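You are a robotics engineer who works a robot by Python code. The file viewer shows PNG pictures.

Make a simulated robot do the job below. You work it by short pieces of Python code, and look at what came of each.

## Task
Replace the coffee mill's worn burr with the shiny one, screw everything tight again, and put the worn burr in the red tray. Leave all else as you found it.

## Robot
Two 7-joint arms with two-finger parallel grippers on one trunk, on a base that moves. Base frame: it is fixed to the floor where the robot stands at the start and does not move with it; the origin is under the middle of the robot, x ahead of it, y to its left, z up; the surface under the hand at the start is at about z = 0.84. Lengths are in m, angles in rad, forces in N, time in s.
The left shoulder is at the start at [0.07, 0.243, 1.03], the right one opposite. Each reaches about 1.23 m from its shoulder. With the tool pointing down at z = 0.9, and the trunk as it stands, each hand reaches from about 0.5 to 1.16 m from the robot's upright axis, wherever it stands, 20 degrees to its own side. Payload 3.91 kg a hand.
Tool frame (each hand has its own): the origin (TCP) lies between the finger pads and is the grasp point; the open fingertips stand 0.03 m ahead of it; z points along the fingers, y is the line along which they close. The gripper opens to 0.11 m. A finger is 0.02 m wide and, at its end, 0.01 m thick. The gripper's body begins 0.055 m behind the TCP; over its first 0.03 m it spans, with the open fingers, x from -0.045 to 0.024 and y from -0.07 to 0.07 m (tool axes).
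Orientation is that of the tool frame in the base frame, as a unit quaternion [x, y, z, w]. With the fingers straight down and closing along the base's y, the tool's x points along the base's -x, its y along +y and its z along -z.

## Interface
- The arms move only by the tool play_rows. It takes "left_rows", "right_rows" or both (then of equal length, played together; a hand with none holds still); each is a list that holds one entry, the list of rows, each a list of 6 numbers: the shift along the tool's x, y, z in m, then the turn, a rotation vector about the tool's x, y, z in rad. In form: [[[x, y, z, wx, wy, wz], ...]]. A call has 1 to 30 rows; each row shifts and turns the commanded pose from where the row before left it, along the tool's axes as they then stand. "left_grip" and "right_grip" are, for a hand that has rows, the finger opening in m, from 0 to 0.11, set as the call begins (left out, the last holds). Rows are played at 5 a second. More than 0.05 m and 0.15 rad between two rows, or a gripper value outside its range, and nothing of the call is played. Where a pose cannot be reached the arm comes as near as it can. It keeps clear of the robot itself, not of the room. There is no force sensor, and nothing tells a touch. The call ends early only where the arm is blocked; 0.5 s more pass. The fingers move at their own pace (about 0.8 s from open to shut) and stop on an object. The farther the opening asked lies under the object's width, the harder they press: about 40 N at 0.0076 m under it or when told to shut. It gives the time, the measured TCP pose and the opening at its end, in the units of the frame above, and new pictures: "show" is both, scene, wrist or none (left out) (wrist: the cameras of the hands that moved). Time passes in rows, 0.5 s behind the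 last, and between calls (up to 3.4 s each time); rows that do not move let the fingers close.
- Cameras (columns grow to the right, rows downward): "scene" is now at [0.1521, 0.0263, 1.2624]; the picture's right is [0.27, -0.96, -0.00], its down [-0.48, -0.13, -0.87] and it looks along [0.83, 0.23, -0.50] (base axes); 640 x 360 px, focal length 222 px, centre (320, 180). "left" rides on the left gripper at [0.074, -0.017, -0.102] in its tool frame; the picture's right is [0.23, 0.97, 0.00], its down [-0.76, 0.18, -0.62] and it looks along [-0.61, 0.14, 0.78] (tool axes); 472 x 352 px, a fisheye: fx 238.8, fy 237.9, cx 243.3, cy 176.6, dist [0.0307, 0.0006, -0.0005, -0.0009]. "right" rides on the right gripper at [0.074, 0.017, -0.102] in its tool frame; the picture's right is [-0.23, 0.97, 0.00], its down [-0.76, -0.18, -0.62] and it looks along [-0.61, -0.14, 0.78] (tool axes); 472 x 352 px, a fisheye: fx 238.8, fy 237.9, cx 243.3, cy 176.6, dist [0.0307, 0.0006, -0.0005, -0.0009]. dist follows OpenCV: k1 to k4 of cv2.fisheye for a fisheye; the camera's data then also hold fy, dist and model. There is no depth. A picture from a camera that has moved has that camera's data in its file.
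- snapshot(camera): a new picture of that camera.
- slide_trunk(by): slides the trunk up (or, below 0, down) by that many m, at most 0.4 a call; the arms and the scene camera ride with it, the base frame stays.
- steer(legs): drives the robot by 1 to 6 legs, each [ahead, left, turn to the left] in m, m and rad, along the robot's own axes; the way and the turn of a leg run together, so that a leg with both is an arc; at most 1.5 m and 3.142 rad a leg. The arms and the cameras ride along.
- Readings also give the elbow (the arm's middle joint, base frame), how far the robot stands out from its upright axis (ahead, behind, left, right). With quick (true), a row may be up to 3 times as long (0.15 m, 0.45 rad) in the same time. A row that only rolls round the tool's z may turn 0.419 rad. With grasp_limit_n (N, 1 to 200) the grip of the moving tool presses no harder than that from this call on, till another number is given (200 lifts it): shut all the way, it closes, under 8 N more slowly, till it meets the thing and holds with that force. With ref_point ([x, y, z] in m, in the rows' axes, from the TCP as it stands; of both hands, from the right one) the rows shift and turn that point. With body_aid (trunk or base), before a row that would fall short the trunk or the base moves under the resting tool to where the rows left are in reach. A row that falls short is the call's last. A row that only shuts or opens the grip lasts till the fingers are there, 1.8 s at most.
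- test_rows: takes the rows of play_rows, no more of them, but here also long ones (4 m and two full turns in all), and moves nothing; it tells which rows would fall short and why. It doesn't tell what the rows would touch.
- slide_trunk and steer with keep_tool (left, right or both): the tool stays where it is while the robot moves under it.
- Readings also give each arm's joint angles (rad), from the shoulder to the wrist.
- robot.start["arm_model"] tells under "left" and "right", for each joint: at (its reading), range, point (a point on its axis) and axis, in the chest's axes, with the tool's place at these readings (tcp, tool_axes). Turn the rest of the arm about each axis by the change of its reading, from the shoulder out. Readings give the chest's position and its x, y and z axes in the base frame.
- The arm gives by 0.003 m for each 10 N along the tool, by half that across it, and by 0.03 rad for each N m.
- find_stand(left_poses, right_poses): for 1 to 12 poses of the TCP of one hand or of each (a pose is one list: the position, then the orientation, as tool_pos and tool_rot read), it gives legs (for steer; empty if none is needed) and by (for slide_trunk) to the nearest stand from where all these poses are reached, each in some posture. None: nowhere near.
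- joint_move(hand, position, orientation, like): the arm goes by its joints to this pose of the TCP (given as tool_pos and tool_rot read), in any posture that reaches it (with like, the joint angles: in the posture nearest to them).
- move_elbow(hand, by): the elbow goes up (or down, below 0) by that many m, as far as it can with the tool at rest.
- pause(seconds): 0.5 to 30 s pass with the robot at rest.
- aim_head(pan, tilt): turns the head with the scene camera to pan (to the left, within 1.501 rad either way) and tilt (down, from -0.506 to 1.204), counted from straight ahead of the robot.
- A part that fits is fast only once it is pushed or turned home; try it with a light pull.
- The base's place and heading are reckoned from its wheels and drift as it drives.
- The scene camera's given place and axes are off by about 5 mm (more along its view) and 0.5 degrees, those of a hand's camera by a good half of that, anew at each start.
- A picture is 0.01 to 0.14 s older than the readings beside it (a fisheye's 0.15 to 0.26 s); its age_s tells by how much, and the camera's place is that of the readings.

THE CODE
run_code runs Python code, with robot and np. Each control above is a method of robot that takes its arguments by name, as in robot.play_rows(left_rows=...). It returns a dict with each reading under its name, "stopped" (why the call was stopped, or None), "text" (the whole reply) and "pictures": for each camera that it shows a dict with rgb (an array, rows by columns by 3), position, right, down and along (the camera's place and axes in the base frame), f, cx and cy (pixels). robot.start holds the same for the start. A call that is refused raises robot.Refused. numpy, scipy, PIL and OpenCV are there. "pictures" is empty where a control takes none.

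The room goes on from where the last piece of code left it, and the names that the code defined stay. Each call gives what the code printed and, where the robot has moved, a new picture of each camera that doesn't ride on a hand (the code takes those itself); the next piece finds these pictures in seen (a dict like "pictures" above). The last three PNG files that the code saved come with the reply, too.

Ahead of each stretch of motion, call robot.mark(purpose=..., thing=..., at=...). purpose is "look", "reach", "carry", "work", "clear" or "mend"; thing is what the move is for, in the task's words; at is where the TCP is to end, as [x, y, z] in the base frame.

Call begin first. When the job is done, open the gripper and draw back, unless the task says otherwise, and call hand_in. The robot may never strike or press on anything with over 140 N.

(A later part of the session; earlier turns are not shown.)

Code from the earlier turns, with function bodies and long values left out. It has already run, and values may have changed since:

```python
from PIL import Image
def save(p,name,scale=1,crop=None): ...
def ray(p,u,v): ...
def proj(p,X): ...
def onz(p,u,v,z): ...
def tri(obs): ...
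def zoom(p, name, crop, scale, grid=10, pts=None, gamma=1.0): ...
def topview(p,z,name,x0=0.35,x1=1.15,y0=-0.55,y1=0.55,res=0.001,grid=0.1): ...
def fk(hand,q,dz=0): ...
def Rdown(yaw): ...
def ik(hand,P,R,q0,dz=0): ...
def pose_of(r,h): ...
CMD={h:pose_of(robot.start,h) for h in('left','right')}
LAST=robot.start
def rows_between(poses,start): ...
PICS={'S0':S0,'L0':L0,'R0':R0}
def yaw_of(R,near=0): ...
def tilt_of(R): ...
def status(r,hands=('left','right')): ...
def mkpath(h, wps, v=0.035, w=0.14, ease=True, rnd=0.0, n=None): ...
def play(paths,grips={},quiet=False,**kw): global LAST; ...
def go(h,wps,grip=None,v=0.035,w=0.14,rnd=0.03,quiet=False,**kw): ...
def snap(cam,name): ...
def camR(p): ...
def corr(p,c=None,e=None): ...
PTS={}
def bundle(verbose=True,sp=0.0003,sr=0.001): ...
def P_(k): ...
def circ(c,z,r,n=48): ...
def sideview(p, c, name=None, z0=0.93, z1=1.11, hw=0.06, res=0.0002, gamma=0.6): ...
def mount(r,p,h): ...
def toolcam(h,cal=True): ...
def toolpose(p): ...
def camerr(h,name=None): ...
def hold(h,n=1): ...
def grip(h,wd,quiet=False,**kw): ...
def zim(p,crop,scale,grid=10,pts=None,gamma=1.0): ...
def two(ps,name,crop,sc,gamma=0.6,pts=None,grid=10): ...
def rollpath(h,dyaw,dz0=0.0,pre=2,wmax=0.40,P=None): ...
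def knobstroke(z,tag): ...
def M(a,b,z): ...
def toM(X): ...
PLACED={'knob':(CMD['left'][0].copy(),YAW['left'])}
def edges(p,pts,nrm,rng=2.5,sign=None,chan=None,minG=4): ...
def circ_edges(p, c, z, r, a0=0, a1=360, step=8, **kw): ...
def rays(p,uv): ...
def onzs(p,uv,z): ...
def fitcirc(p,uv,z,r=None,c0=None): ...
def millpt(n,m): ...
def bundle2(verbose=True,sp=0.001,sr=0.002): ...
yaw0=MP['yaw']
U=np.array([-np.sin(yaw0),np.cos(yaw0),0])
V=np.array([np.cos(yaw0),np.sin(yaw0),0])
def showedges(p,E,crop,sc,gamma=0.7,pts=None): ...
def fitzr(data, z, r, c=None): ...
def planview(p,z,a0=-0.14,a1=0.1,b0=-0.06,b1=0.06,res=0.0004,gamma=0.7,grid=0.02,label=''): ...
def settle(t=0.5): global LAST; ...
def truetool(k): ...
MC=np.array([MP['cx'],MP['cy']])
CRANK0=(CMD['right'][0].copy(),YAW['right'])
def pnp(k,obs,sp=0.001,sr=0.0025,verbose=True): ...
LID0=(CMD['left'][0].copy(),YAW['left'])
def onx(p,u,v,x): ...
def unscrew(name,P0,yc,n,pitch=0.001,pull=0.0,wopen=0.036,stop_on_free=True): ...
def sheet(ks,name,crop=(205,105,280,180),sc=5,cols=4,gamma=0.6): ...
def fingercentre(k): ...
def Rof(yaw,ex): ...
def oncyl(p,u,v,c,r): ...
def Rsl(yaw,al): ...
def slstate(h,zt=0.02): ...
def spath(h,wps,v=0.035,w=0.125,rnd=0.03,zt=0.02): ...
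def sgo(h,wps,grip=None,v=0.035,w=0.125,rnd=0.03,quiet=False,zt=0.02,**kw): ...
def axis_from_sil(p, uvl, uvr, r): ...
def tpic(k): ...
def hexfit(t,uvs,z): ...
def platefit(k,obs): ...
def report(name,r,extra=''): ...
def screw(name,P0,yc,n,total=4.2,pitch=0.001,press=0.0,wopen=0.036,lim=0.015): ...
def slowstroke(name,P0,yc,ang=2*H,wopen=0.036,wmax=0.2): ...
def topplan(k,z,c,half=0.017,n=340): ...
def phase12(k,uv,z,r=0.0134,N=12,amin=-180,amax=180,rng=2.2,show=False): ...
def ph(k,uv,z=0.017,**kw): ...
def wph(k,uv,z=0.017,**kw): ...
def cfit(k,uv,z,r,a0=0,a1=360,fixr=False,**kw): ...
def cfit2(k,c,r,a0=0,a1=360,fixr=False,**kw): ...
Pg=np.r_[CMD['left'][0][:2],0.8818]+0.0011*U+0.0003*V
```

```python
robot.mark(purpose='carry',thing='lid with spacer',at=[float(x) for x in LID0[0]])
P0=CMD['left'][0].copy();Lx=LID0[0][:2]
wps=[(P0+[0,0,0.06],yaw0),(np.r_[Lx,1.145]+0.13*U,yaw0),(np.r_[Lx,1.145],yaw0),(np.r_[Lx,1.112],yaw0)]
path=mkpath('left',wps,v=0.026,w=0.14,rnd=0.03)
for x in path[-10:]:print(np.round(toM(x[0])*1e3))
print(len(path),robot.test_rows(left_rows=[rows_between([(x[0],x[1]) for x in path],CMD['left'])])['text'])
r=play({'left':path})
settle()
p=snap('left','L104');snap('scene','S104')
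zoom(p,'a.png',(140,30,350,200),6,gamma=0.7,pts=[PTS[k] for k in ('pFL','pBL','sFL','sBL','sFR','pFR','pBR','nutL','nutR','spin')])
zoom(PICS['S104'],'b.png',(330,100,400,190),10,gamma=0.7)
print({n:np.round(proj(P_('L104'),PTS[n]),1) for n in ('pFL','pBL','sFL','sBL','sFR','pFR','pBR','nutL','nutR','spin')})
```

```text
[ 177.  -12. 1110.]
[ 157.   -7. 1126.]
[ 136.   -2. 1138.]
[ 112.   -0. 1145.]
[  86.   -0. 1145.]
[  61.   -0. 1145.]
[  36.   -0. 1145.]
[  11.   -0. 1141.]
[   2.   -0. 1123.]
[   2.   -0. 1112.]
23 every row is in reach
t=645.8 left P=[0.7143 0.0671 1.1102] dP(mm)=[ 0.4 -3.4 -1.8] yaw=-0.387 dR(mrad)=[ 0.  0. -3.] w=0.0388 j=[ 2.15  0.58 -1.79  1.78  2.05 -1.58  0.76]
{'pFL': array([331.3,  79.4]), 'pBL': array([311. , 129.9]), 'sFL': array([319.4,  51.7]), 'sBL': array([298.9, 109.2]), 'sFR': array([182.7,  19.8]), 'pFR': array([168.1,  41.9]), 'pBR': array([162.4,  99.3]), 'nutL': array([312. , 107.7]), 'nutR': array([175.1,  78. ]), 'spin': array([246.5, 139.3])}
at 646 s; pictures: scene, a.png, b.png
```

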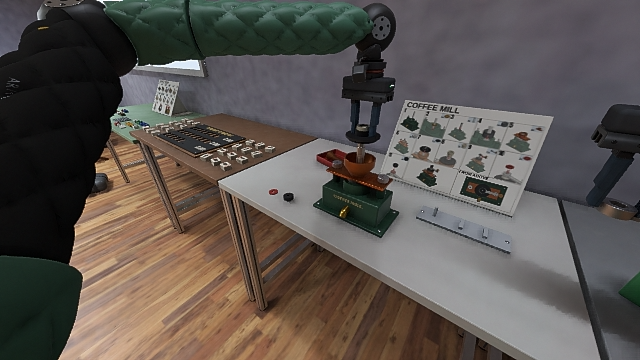

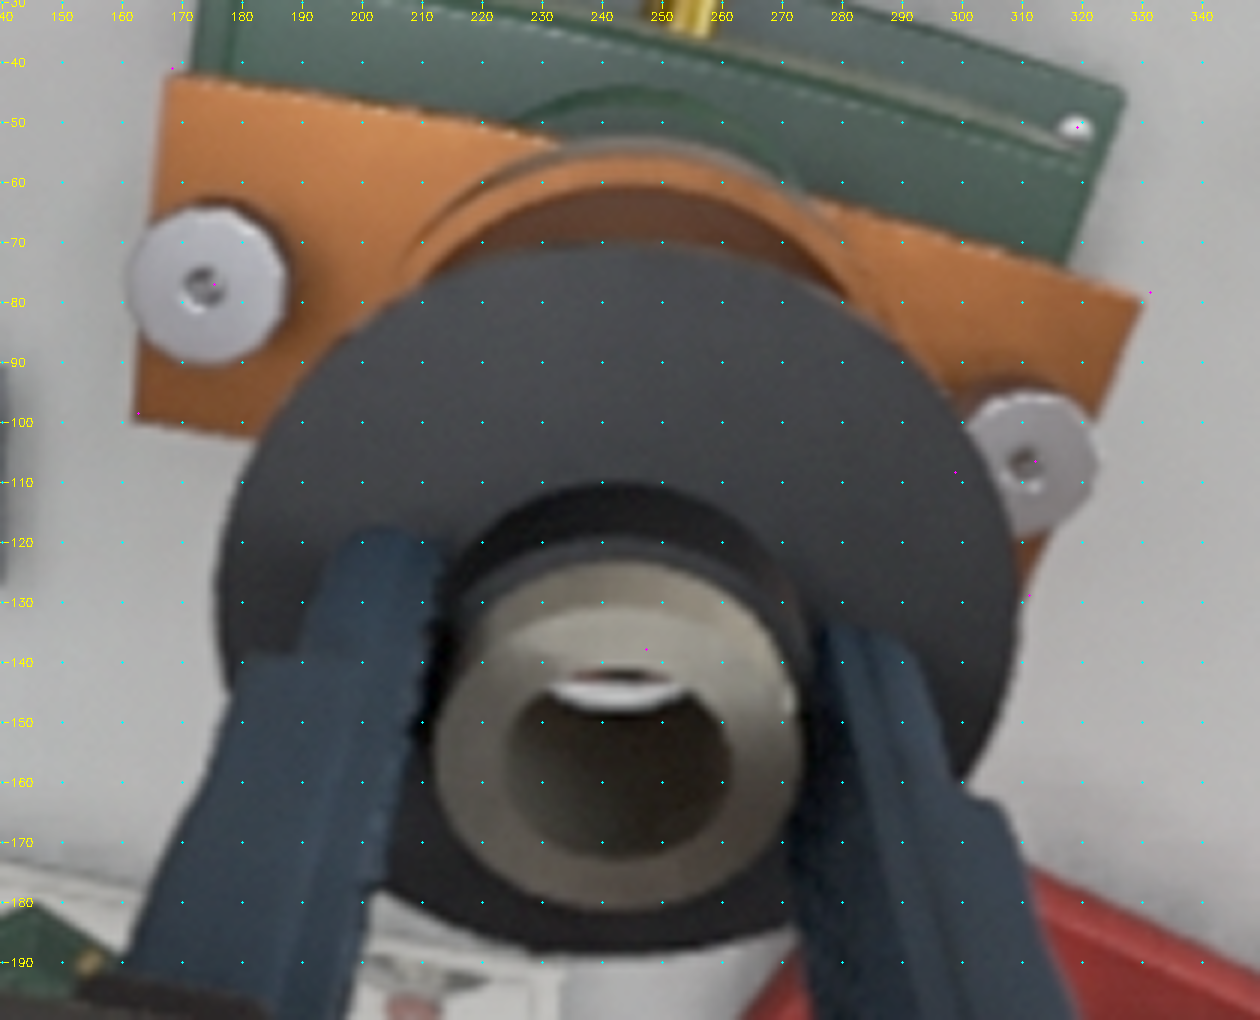

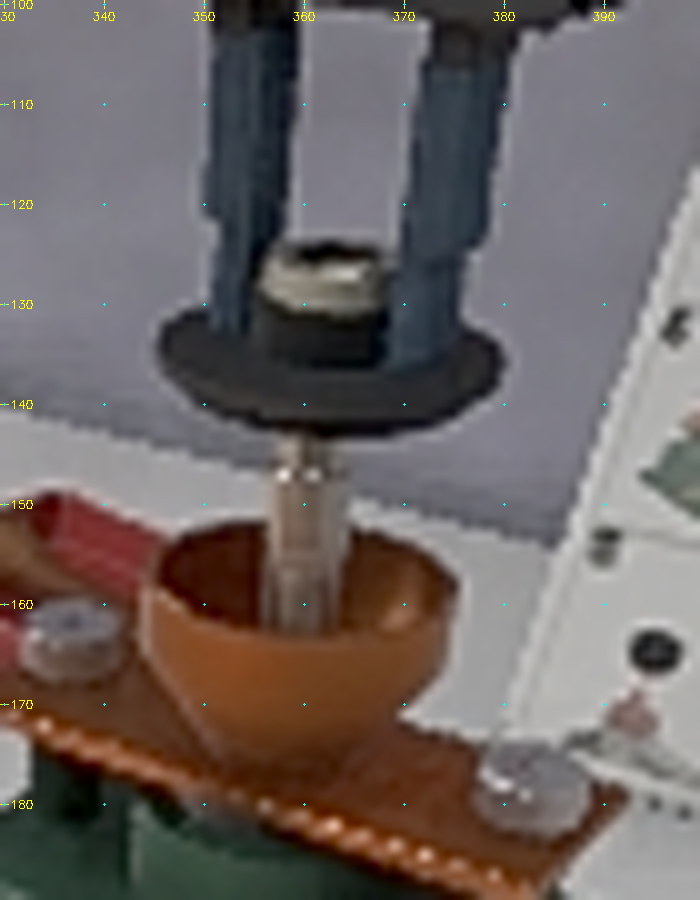

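```python
pnp('L104',{'nutR':(173.6,77.4),'nutL':(310.5,107.2),'pFR':(167.3,41.7),'pFL':(330.6,79.7),'pBR':(161.3,100),'sFL':(319,51.2)})
P,R=truetool('L104')
for nm,c in (('lid',cfit2('L104',(0.0,-0.0007,0.0347),0.044,-85,-30,fixr=True,rng=3)[0]),('spacer',cfit('L104',(242,157),0.0098,0.0173,100,260)[0])):
    print(nm,c,np.round(toM(P+R@(c/1e3))*1e3,1))
print(np.round(toM(P+R@np.array([-0.00036,-0.0007,0.0347]))*1e3,1))
```

```text
L104 res [0.6 0.6 0.3 0.5 0.8 0.4] err [ 0.9 -0.   0.3 -0.5  0.8 -0. ]
  tool [0.713  0.0671 1.1092] mill [  -1.     0.2 1109.2] minus cmd [-0.9 -3.3 -2.8] zaxis(a,b) [ 0.1 -0.6] yaw -0.3871
lid [-1.05 -0.83 34.7 ] [  -1.8    1.2 1074.5]
spacer [-0.61 -0.5   9.8 ] [  -1.5    0.8 1099.4]
[  -1.7    0.5 1074.5]
at 646 s; pictures: none, as the robot has not moved
```

```python
dl=0.0014*U-0.0006*V
r=go('left',[(np.r_[Lx,1.104]+dl,yaw0),(np.r_[Lx,1.066]+dl,yaw0)],v=0.008,rnd=0)
settle()
p=snap('left','L105')
two([PICS['L30'],PICS['L31'],PICS['L105']],'a.png',(150,50,340,230),3)
zoom(p,'b.png',(200,110,290,210),9,gamma=0.6)
```

```text
t=648.2 left P=[0.7161 0.0691 1.0651] dP(mm)=[ 2.2 -2.9 -0.9] yaw=-0.387 dR(mrad)=[ 0.  0. -3.] w=0.0388 j=[ 2.11  0.6  -1.82  1.82  2.01 -1.53  0.77]
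at 649 s; pictures: scene, a.png, b.png
```

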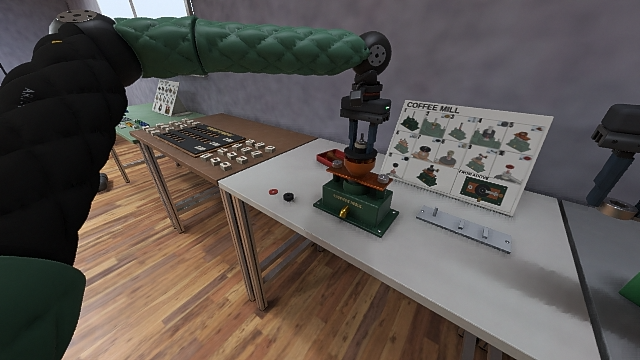

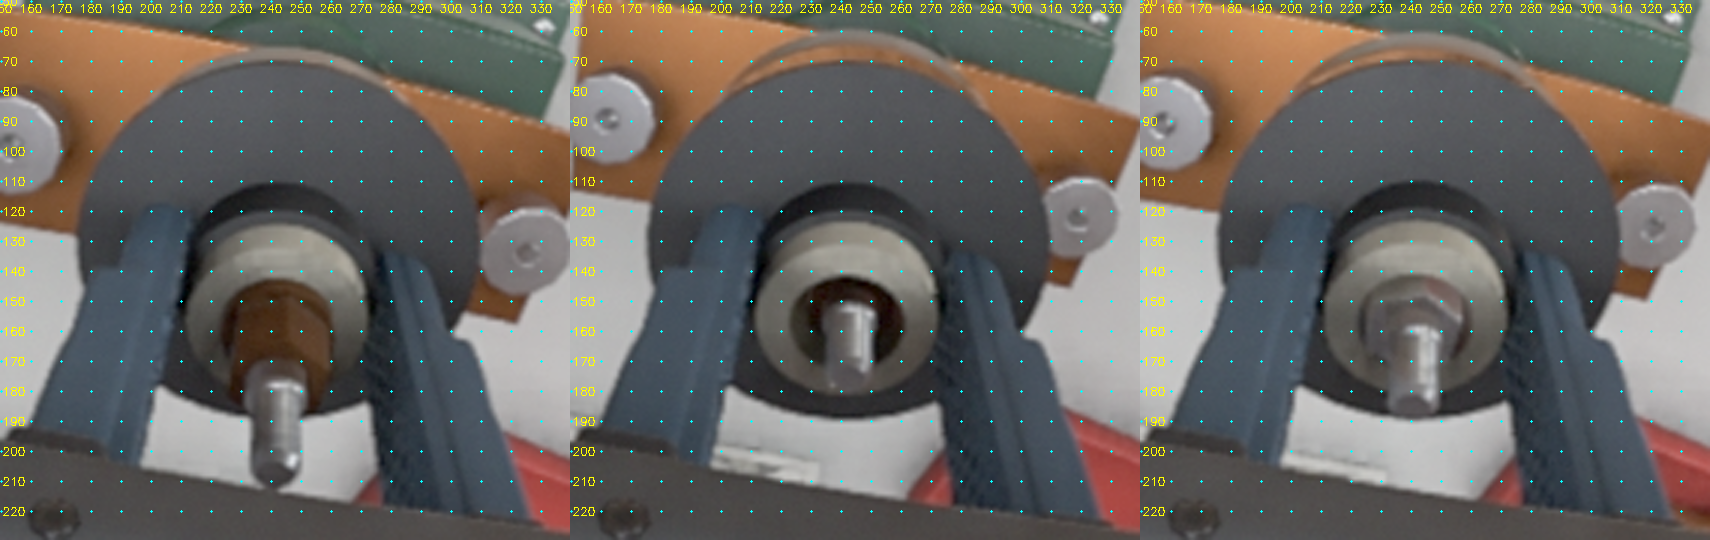

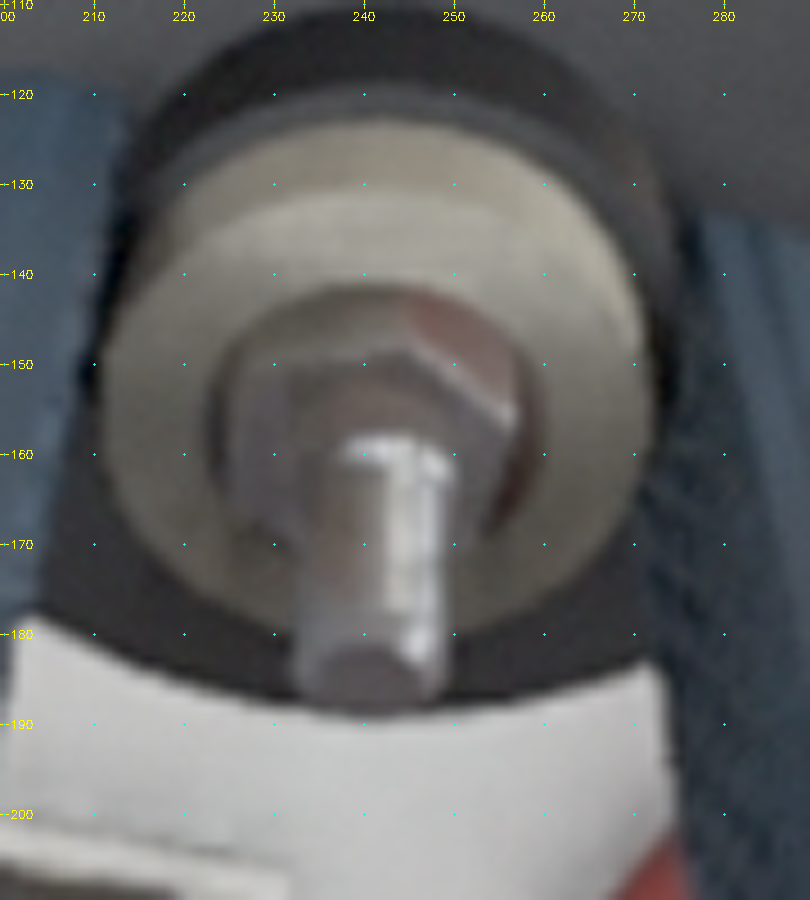

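```python
dl=0.0003*U-0.0004*V
r=go('left',[(np.r_[Lx,1.0465]+dl,yaw0)],v=0.005,rnd=0)
settle()
p=snap('left','L106');status(LAST,['left'])
two([PICS['L30'],PICS['L106']],'a.png',(140,50,350,230),4)
snap('scene','S106');two([PICS['S28'],PICS['S106']],'b.png',(325,110,400,200),9)
```

```text
t=650.4 left P=[0.7155 0.0693 1.0499] dP(mm)=[ 1.8 -1.6  3.4] yaw=-0.387 dR(mrad)=[ 0.  0. -3.] w=0.0388 j=[ 2.1   0.6  -1.83  1.83  2.   -1.51  0.78]
t=650.9 left P=[0.7155 0.0693 1.0499] dP(mm)=[ 1.8 -1.6  3.4] yaw=-0.387 dR(mrad)=[ 0.  0. -3.] w=0.0388 j=[ 2.1   0.6  -1.83  1.83  2.   -1.51  0.78]
at 651 s; pictures: scene, a.png, b.png
```

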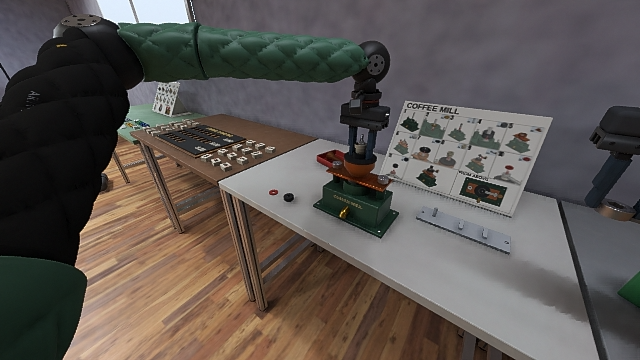

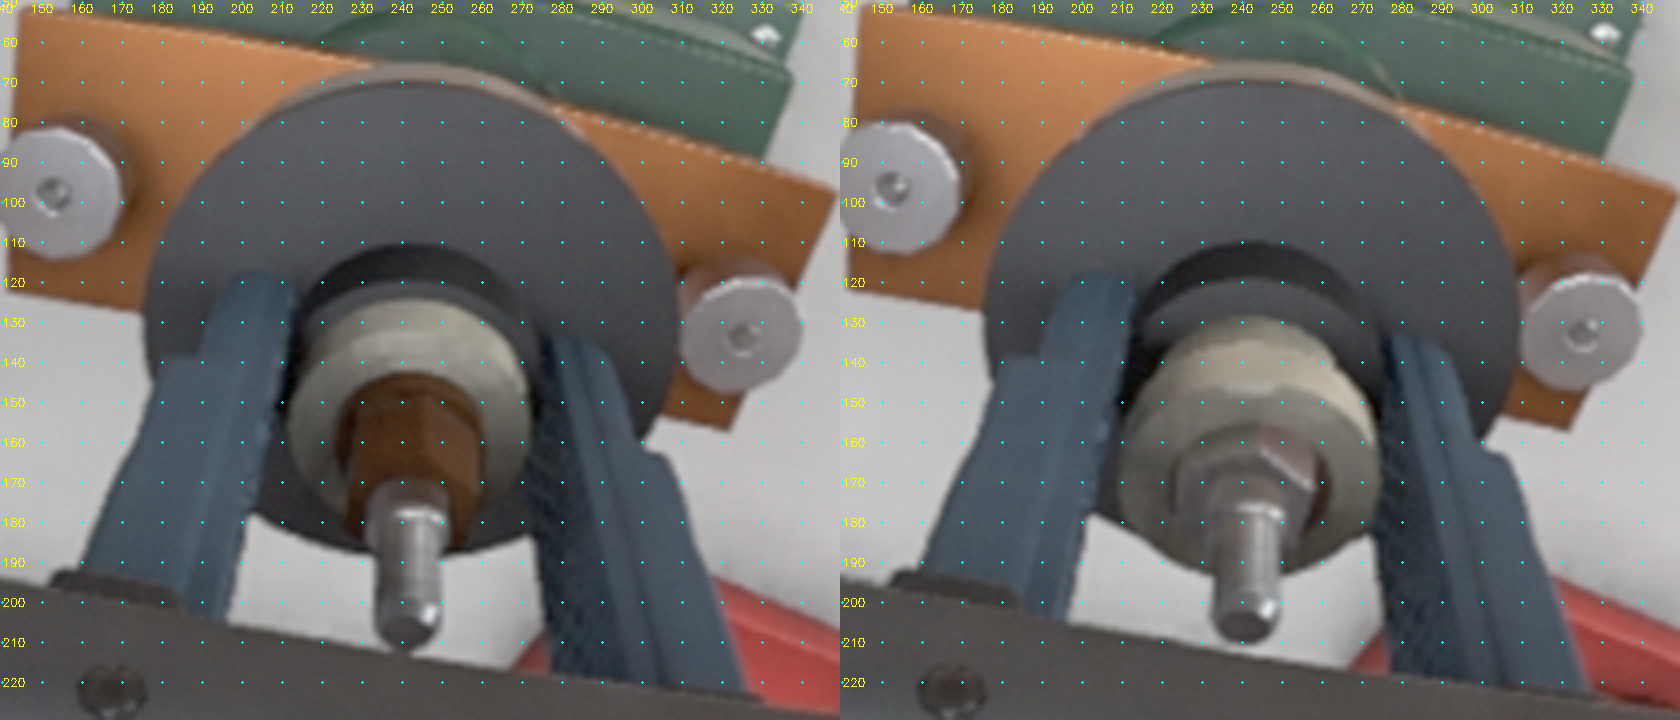

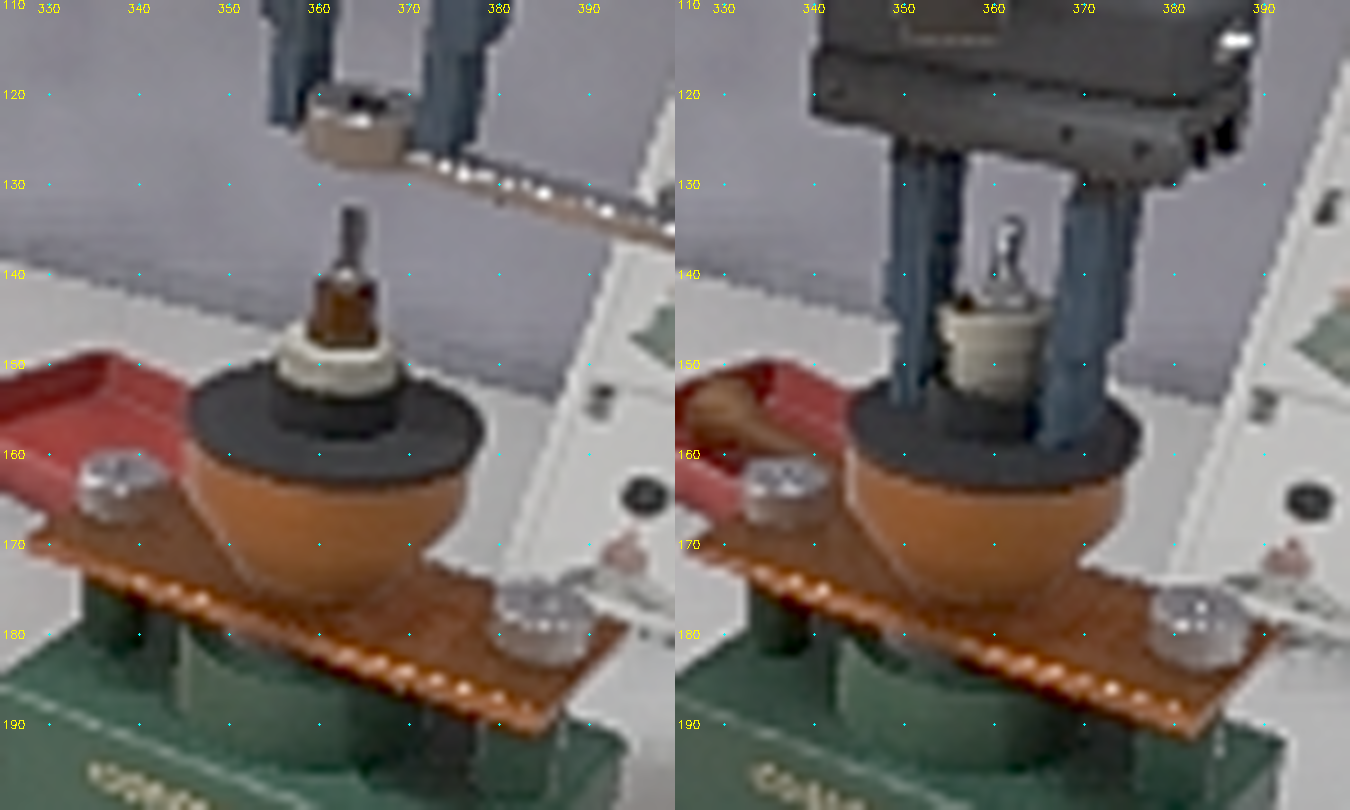

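```python
zoom(PICS['L106'],'a.png',(195,105,295,215),9,gamma=0.6)
for z in (-0.007,-0.005,-0.003):print(cfit('L106',(241.5,171),z,0.0173,0,360),cfit('L106',(241.5,171),z,0.0108,-80,80))
print('L105',cfit('L105',(241.5,156),0.0098,0.0173,60,300))
two([PICS['S93'],PICS['S104'],PICS['S106']],'b.png',(343,122,380,172),14,gamma=0.7)
print([k for k in PICS if k[0]=='R'])
import os;print([f for f in os.listdir('.') if f.endswith('.png')])
```

```text
(array([ 3.63, -2.22, -7.  ]), np.float64(17.43), np.float64(0.5), 49) (array([ 1.63, -0.99, -7.  ]), np.float64(10.58), np.float64(0.15), 27)
(array([ 1.78, -1.47, -5.  ]), np.float64(17.31), np.float64(0.49), 45) (array([ 1.05, -0.51, -5.  ]), np.float64(10.03), np.float64(0.26), 31)
(array([-0.99, -0.58, -3.  ]), np.float64(16.89), np.float64(0.61), 63) (array([-0.43, -0.16, -3.  ]), np.float64(10.24), np.float64(0.27), 31)
L105 (array([-0.52, -1.14,  9.8 ]), np.float64(17.45), np.float64(0.4), 48)
['R0', 'R24', 'R26', 'R27', 'R28', 'R29', 'R45']
['a.png', 'c.png', 'b.png']
at 651 s; pictures: a.png, b.png
```

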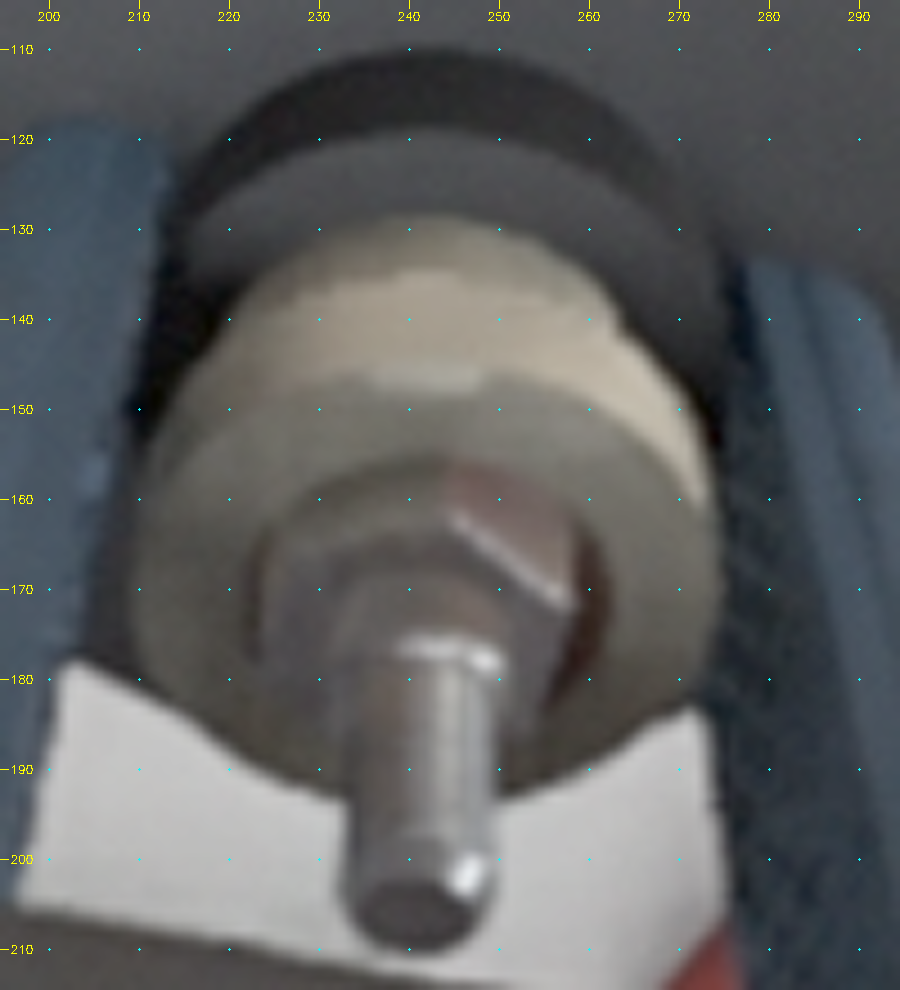

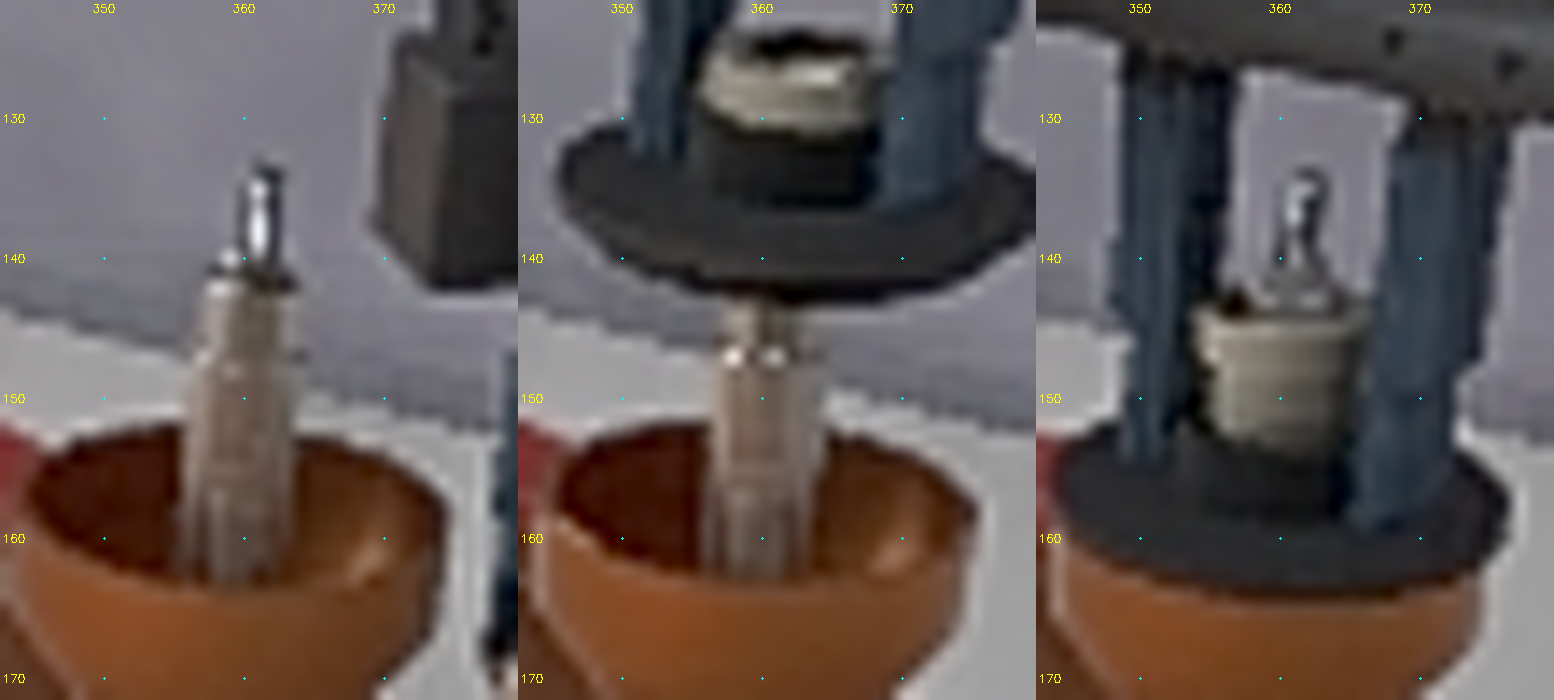

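```python
P0=CMD['left'][0].copy()
robot.mark(purpose='clear',thing='lid',at=[float(P0[0]),float(P0[1]),1.075])
r=play({'left':hold('left',2)+mkpath('left',[(np.r_[P0[:2],1.0755],yaw0)],v=0.012)},{'left':0.050})
settle()
p=snap('left','L107');snap('scene','S107')
two([PICS['L29'],PICS['L107']],'a.png',(160,50,330,200),5)
two([PICS['S28'],PICS['S106'],PICS['S107']],'b.png',(343,122,380,172),14,gamma=0.7)
```

```text
t=652.7 left P=[0.7152 0.0693 1.0741] dP(mm)=[ 1.5 -1.6 -1.4] yaw=-0.387 dR(mrad)=[ 2.  2. -3.] w=0.0502 j=[ 2.12  0.59 -1.81  1.82  2.02 -1.54  0.77]
at 653 s; pictures: scene, a.png, b.png
```

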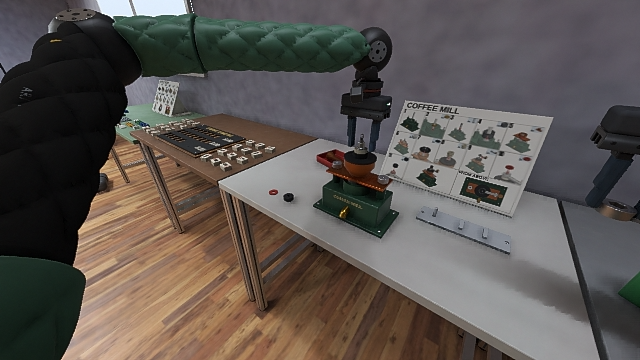

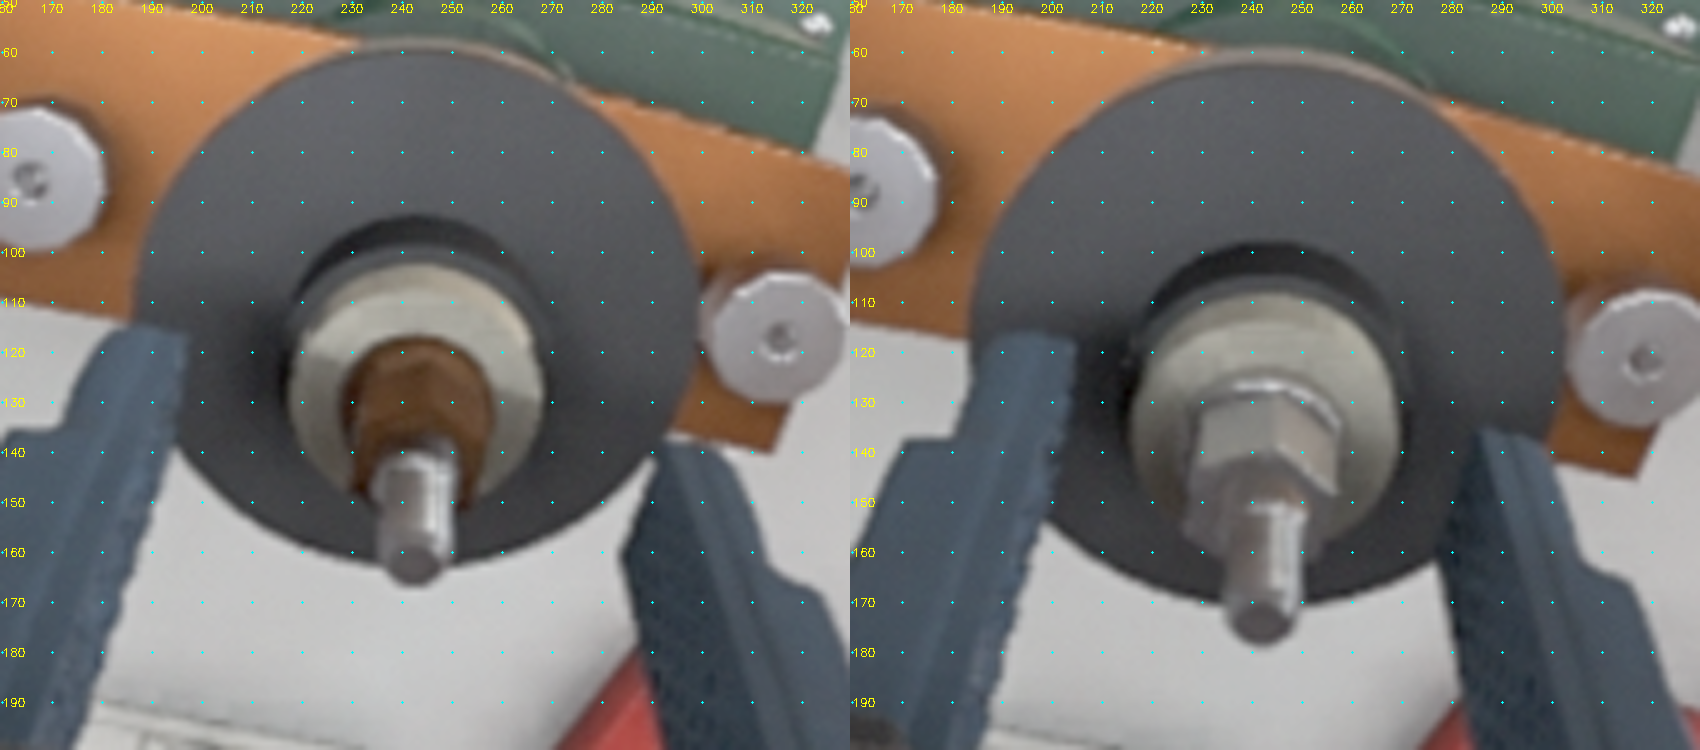

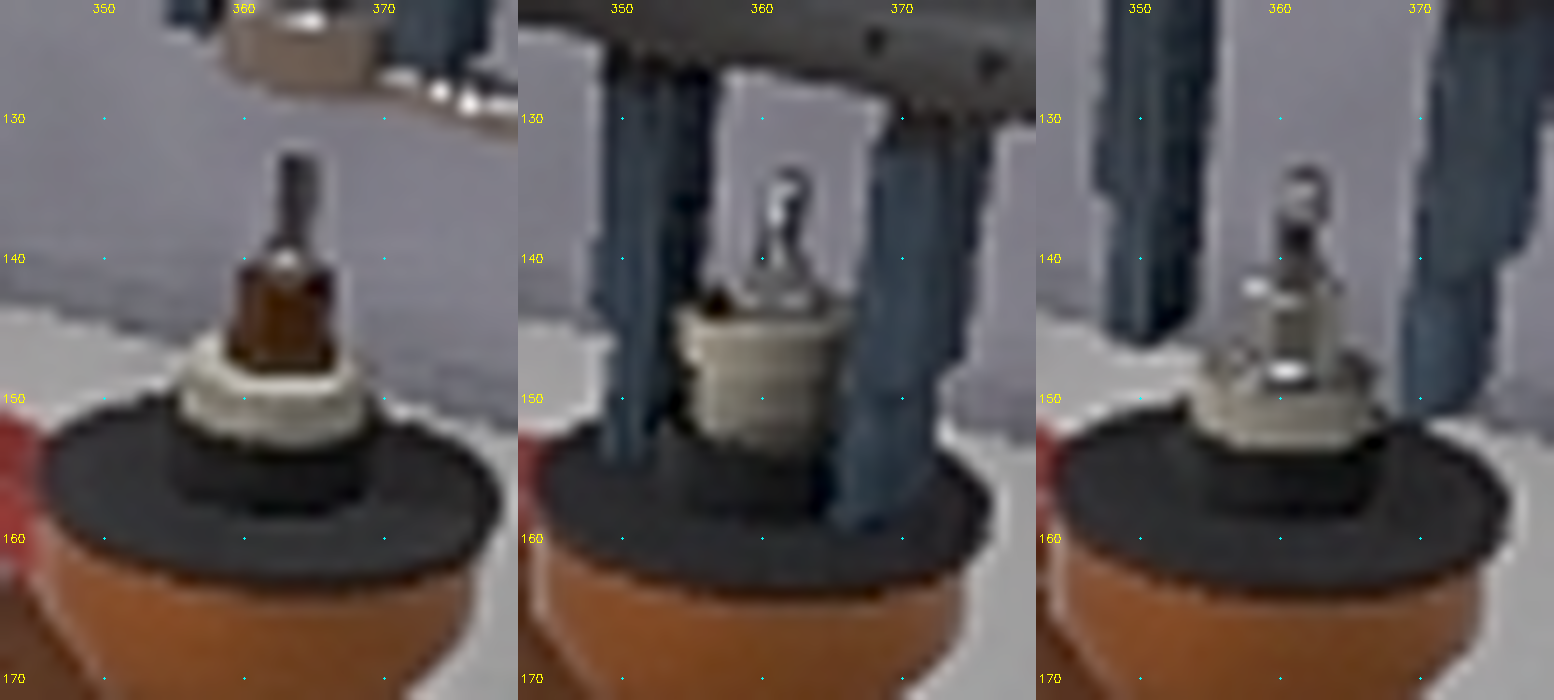

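```python
pnp('L29',{'nutR':(165.7,85.8),'nutL':(315.6,117),'pBL':(314.3,140.5),'sFL':(323,54)})
pnp('L107',{'nutR':(161.3,88.3),'nutL':(318.3,121.2),'pBL':(317,145.5),'sFL':(325.5,54.7)})
def wfit(k,z,r,a0,a1,rng=2.0,c=None):
    p=P_(k);c=np.r_[MC if c is None else c,z]
    for it in range(2):
        E=circ_edges(p,c,z,r,a0,a1,step=4,rng=rng);cc,rr,sd=fitcirc(p,E,z,None,c);c=np.r_[cc,z];r=rr
    return np.round(toM(c)*1e3,2),round(rr*1e3,2),round(sd,2),len(E)
for k in ('L29','L107'):
    print(k,'lid',wfit(k,1.016,0.044,35,325),'boss',wfit(k,1.030,0.0195,-45,45,rng=1.5),'spacer',wfit(k,1.040,0.0173,70,125),wfit(k,1.040,0.0173,235,290))
def ring(z,r):return [np.r_[MC+r*np.array([np.cos(a),np.sin(a)]),z] for a in np.linspace(0,6.283,60)]
pts=ring(1.040,0.0173)+ring(1.030,0.0173)+ring(1.0788,0.003)
two([P_('L29'),P_('L107')],'a.png',(205,90,280,185),10,pts=[pts,pts])
```

```text
L29 res [0.  0.3 0.4 0.5] err [-0.3  0.4  0.8 -1.6 -1.5 -0.4]
  tool [0.7128 0.0686 1.0846] mill [   0.3   -0.5 1084.6] minus cmd [-0.8 -2.3  9.1] zaxis(a,b) [-1.  -1.4] yaw -0.3909
L107 res [0.2 0.7 0.7 0.4] err [ 0.1 -0.7 -0.1  0.3 -1.2  0.3]
  tool [0.7143 0.0689 1.0725] mill [   1.1    0.7 1072.5] minus cmd [ 0.6 -2.  -3. ] zaxis(a,b) [-2.2 -0.6] yaw -0.3876
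L29 lid (array([  -0.05,    0.74, 1016.  ]), np.float64(44.41), np.float64(0.34), 63) boss (array([   0.11,    1.54, 1030.  ]), np.float64(20.88), np.float64(0.06), 23) spacer (array([   1.57,   -0.38, 1040.  ]), np.float64(19.21), np.float64(0.09), 14) (array([  -1.23,    0.32, 1040.  ]), np.float64(18.58), np.float64(0.06), 14)
L107 lid (array([   0.8 ,    1.77, 1016.  ]), np.float64(44.35), np.float64(0.38), 59) boss (array([   0.39,    6.45, 1030.  ]), np.float64(24.61), np.float64(0.28), 19) spacer (array([   2.6 ,    0.01, 1040.  ]), np.float64(19.64), np.float64(0.16), 10) (array([  -0.37,    1.08, 1040.  ]), np.float64(18.14), np.float64(0.07), 14)
at 653 s; pictures: a.png
```

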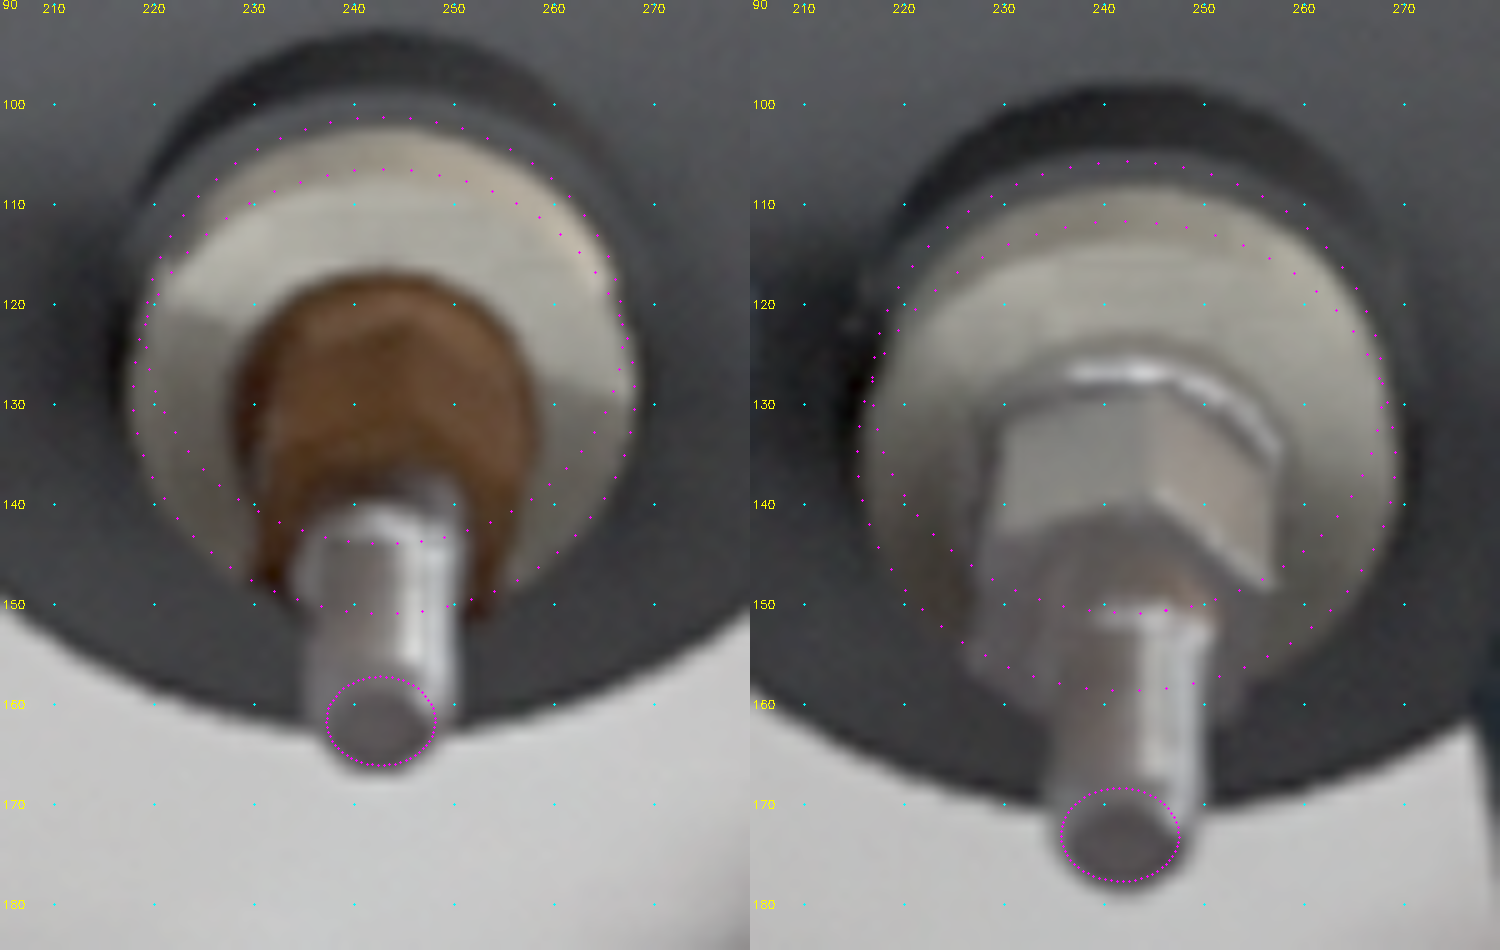

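```python
p=P_('L107')
X=onzs(p,np.array([(244.8,140.3),(257,149.5),(229,143.5),(226.3,156)]),1.058)
for x in X:
    m=toM(x);print(np.round(m*1e3,1),np.degrees(np.arctan2(m[0],m[1])).round(1))
im1=planview(p,1.058,-0.02,0.02,-0.02,0.02,res=0.00008,grid=0.01,label='L107')
im0=planview(P_('L29'),1.058,-0.02,0.02,-0.02,0.02,res=0.00008,grid=0.01,label='L29',gamma=0.5)
pr=snap('right','R107')
ims=[im0,im1]
Image.fromarray(np.hstack(ims)).save('a.png')
two([PICS['R27'],PICS['R28'],PICS['R107']],'b.png',(195,95,295,195),6)
```

```text
[  -0.    -7.5 1058. ] -179.9
[   8.2   -3.2 1058. ] 111.2
[  -8.3   -3.5 1058. ] -112.9
[  -8.2    5.3 1058. ] -57.4
at 653 s; pictures: a.png, b.png
```

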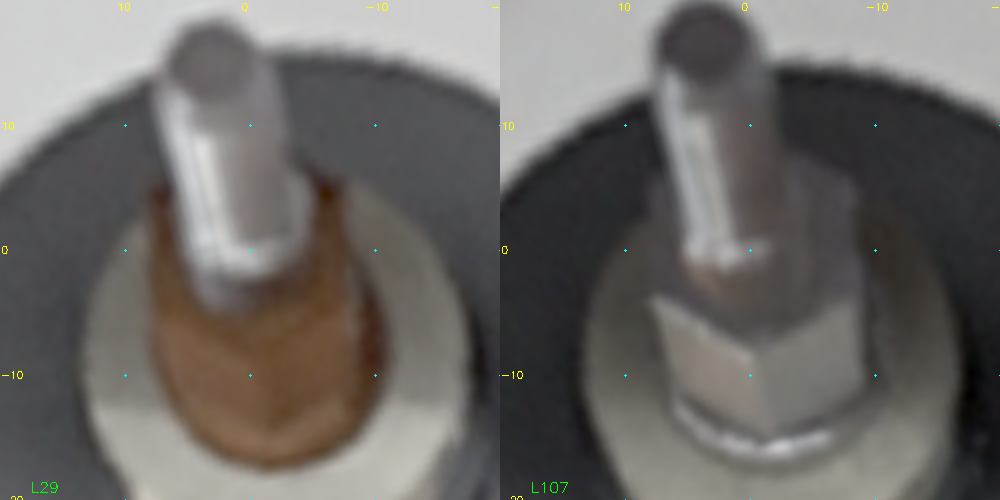

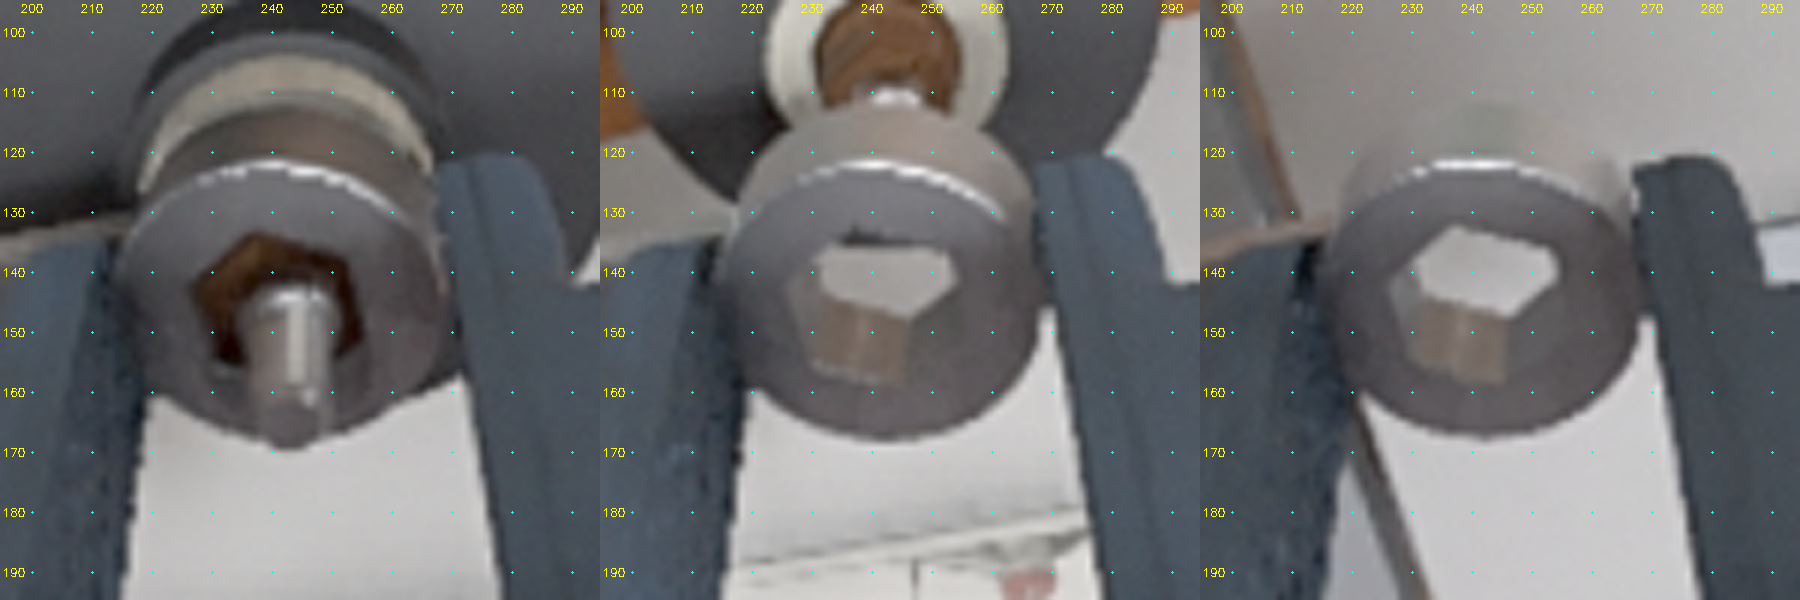

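```python
P0=CMD['left'][0].copy();Pw=PLACED['washer'][0].copy()
robot.mark(purpose='reach',thing='red washer',at=[float(Pw[0]),float(Pw[1]),0.868])
wps=[(np.r_[P0[:2],1.14],yaw0),(np.r_[P0[:2],1.135]+0.07*U,yaw0),(np.r_[Pw[:2],1.0],yaw0),(np.r_[Pw[:2],0.895],yaw0)]
path=mkpath('left',wps,v=0.036,w=0.14,rnd=0.025)
for x in path:print(np.round(toM(x[0])*1e3))
r=play({'left':path},{'left':0.048})
settle()
p=snap('left','L108')
two([PICS['L22'],PICS['L23'],PICS['L108']],'a.png',(180,70,310,190),4)
for k in ('R27','R28','R107'):
    for z in (0.021,0.023):print(k,cfit(k,(241,145),z,0.0168,-180,180,rng=2))
```

```text
[   3.   -1. 1091.]
[   3.   -1. 1122.]
[  30.   -1. 1138.]
[  65.   -2. 1134.]
[  96.  -10. 1120.]
[ 124.  -22. 1101.]
[ 152.  -34. 1083.]
[ 180.  -46. 1064.]
[ 208.  -57. 1046.]
[ 236.  -69. 1027.]
[ 263.  -81. 1008.]
[277. -86. 977.]
[277. -86. 941.]
[277. -86. 911.]
[277. -86. 895.]
t=657.3 left P=[0.739  0.355  0.8944] dP(mm)=[ 2.  -1.9 -0.6] yaw=-0.387 dR(mrad)=[ 5.  3. -3.] w=0.0480 j=[ 1.97  1.03 -1.97  1.88  1.74 -1.46  0.42]
R27 (array([ 1.85, -2.02, 21.  ]), np.float64(16.98), np.float64(0.53), 66)
R27 (array([ 0.74, -2.2 , 23.  ]), np.float64(17.17), np.float64(0.49), 66)
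R28 (array([ 1.73, -1.27, 21.  ]), np.float64(16.62), np.float64(0.53), 63)
R28 (array([ 0.27, -1.98, 23.  ]), np.float64(16.63), np.float64(0.5), 61)
R107 (array([ 1.8 , -1.54, 21.  ]), np.float64(16.38), np.float64(0.51), 68)
R107 (array([ 0.63, -1.86, 23.  ]), np.float64(16.62), np.float64(0.46), 68)
at 658 s; pictures: scene, a.png
```

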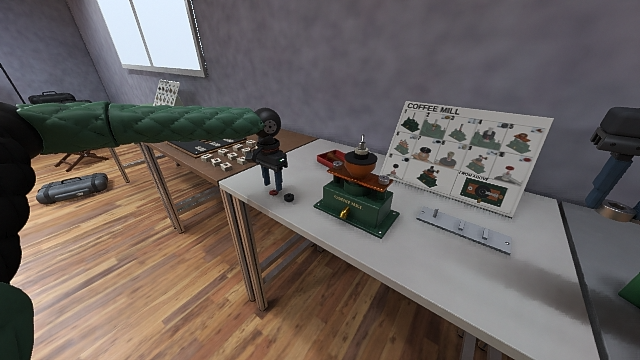

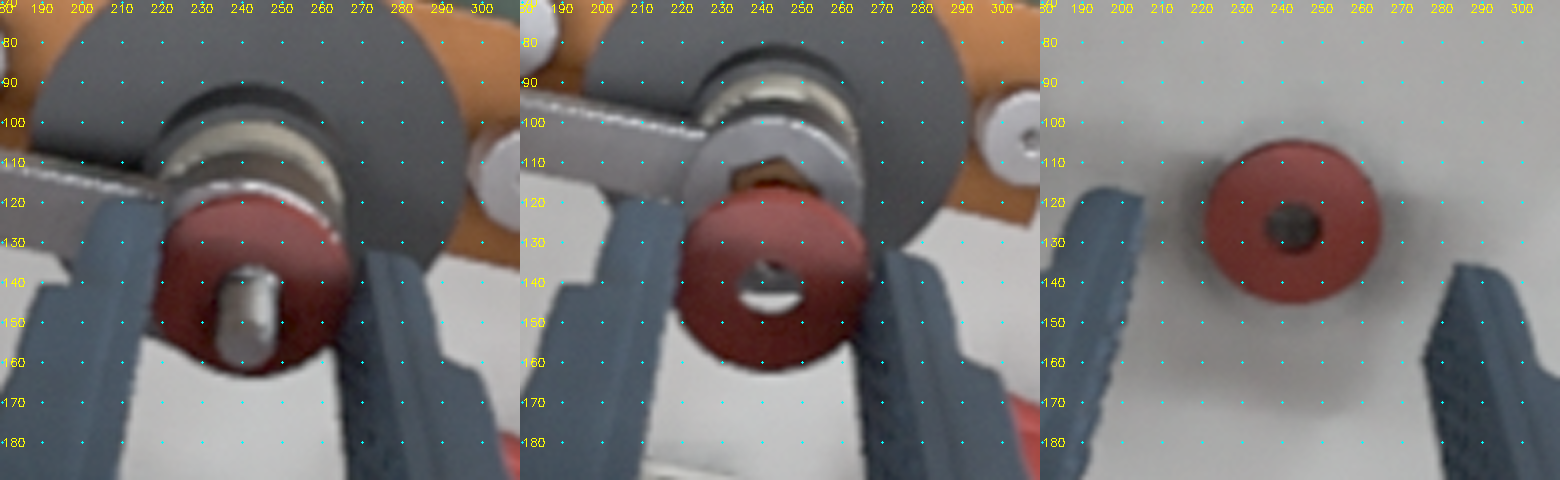

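```python
C0=CRANK0[0].copy()
robot.mark(purpose='carry',thing='crank',at=[float(x) for x in C0])
wps=[(np.r_[C0[:2],1.145]-0.12*U,yaw0),(np.r_[C0[:2],1.145],yaw0),(np.r_[C0[:2],1.113],yaw0)]
path=mkpath('right',wps,v=0.028,w=0.14,rnd=0.025)
for x in path[-6:]:print(np.round(toM(x[0])*1e3))
print(len(path),robot.test_rows(right_rows=[rows_between([(x[0],x[1]) for x in path],CMD['right'])])['text'])
r=play({'right':path})
settle();status(LAST,['right'])
p=snap('right','R109');snap('scene','S109')
zoom(p,'a.png',(140,30,350,200),6,gamma=0.7,pts=[PTS[k] for k in ('pFL','pBL','sFL','sBL','sFR','pFR','pBR','nutL','nutR','spin')])
two([PICS['S27'],PICS['S109']],'b.png',(340,110,420,175),10,gamma=0.7)
two([PICS['R27'],PICS['R28']],'c.png',(140,30,350,200),4,gamma=0.7)
print({n:np.round(proj(P_('R109'),PTS[n]),1) for n in ('pFL','pBL','sFL','sBL','sFR','pFR','pBR','nutL','nutR','spin')})
```

```text
[ -92.    2. 1145.]
[ -64.    2. 1145.]
[ -37.    2. 1145.]
[ -10.    2. 1143.]
[   1.    2. 1125.]
[   1.    2. 1113.]
18 every row is in reach
t=662.6 right P=[0.7151 0.0661 1.1148] dP(mm)=[-0.5 -2.3  1.8] yaw=-0.387 dR(mrad)=[ 0.  2. -3.] w=0.0334 j=[ 1.96  0.38 -1.54  1.66 -1.2   1.7  -1.44]
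t=663.1 right P=[0.715  0.0666 1.1147] dP(mm)=[-0.6 -1.8  1.7] yaw=-0.384 dR(mrad)=[ 2. -0. -0.] w=0.0334 j=[ 1.96  0.37 -1.54  1.66 -1.2   1.7  -1.44]
{'pFL': array([318.5,  40. ]), 'pBL': array([324.4,  96.4]), 'sFL': array([304.5,  19. ]), 'sBL': array([313.2,  81.3]), 'sFR': array([170.1,  50.4]), 'pFR': array([158.9,  76.8]), 'pBR': array([178.5, 126.5]), 'nutL': array([311.8,  75.2]), 'nutR': array([177.8, 104.3]), 'spin': array([242.1, 132.5])}
at 663 s; pictures: scene, a.png, b.png, c.png
```

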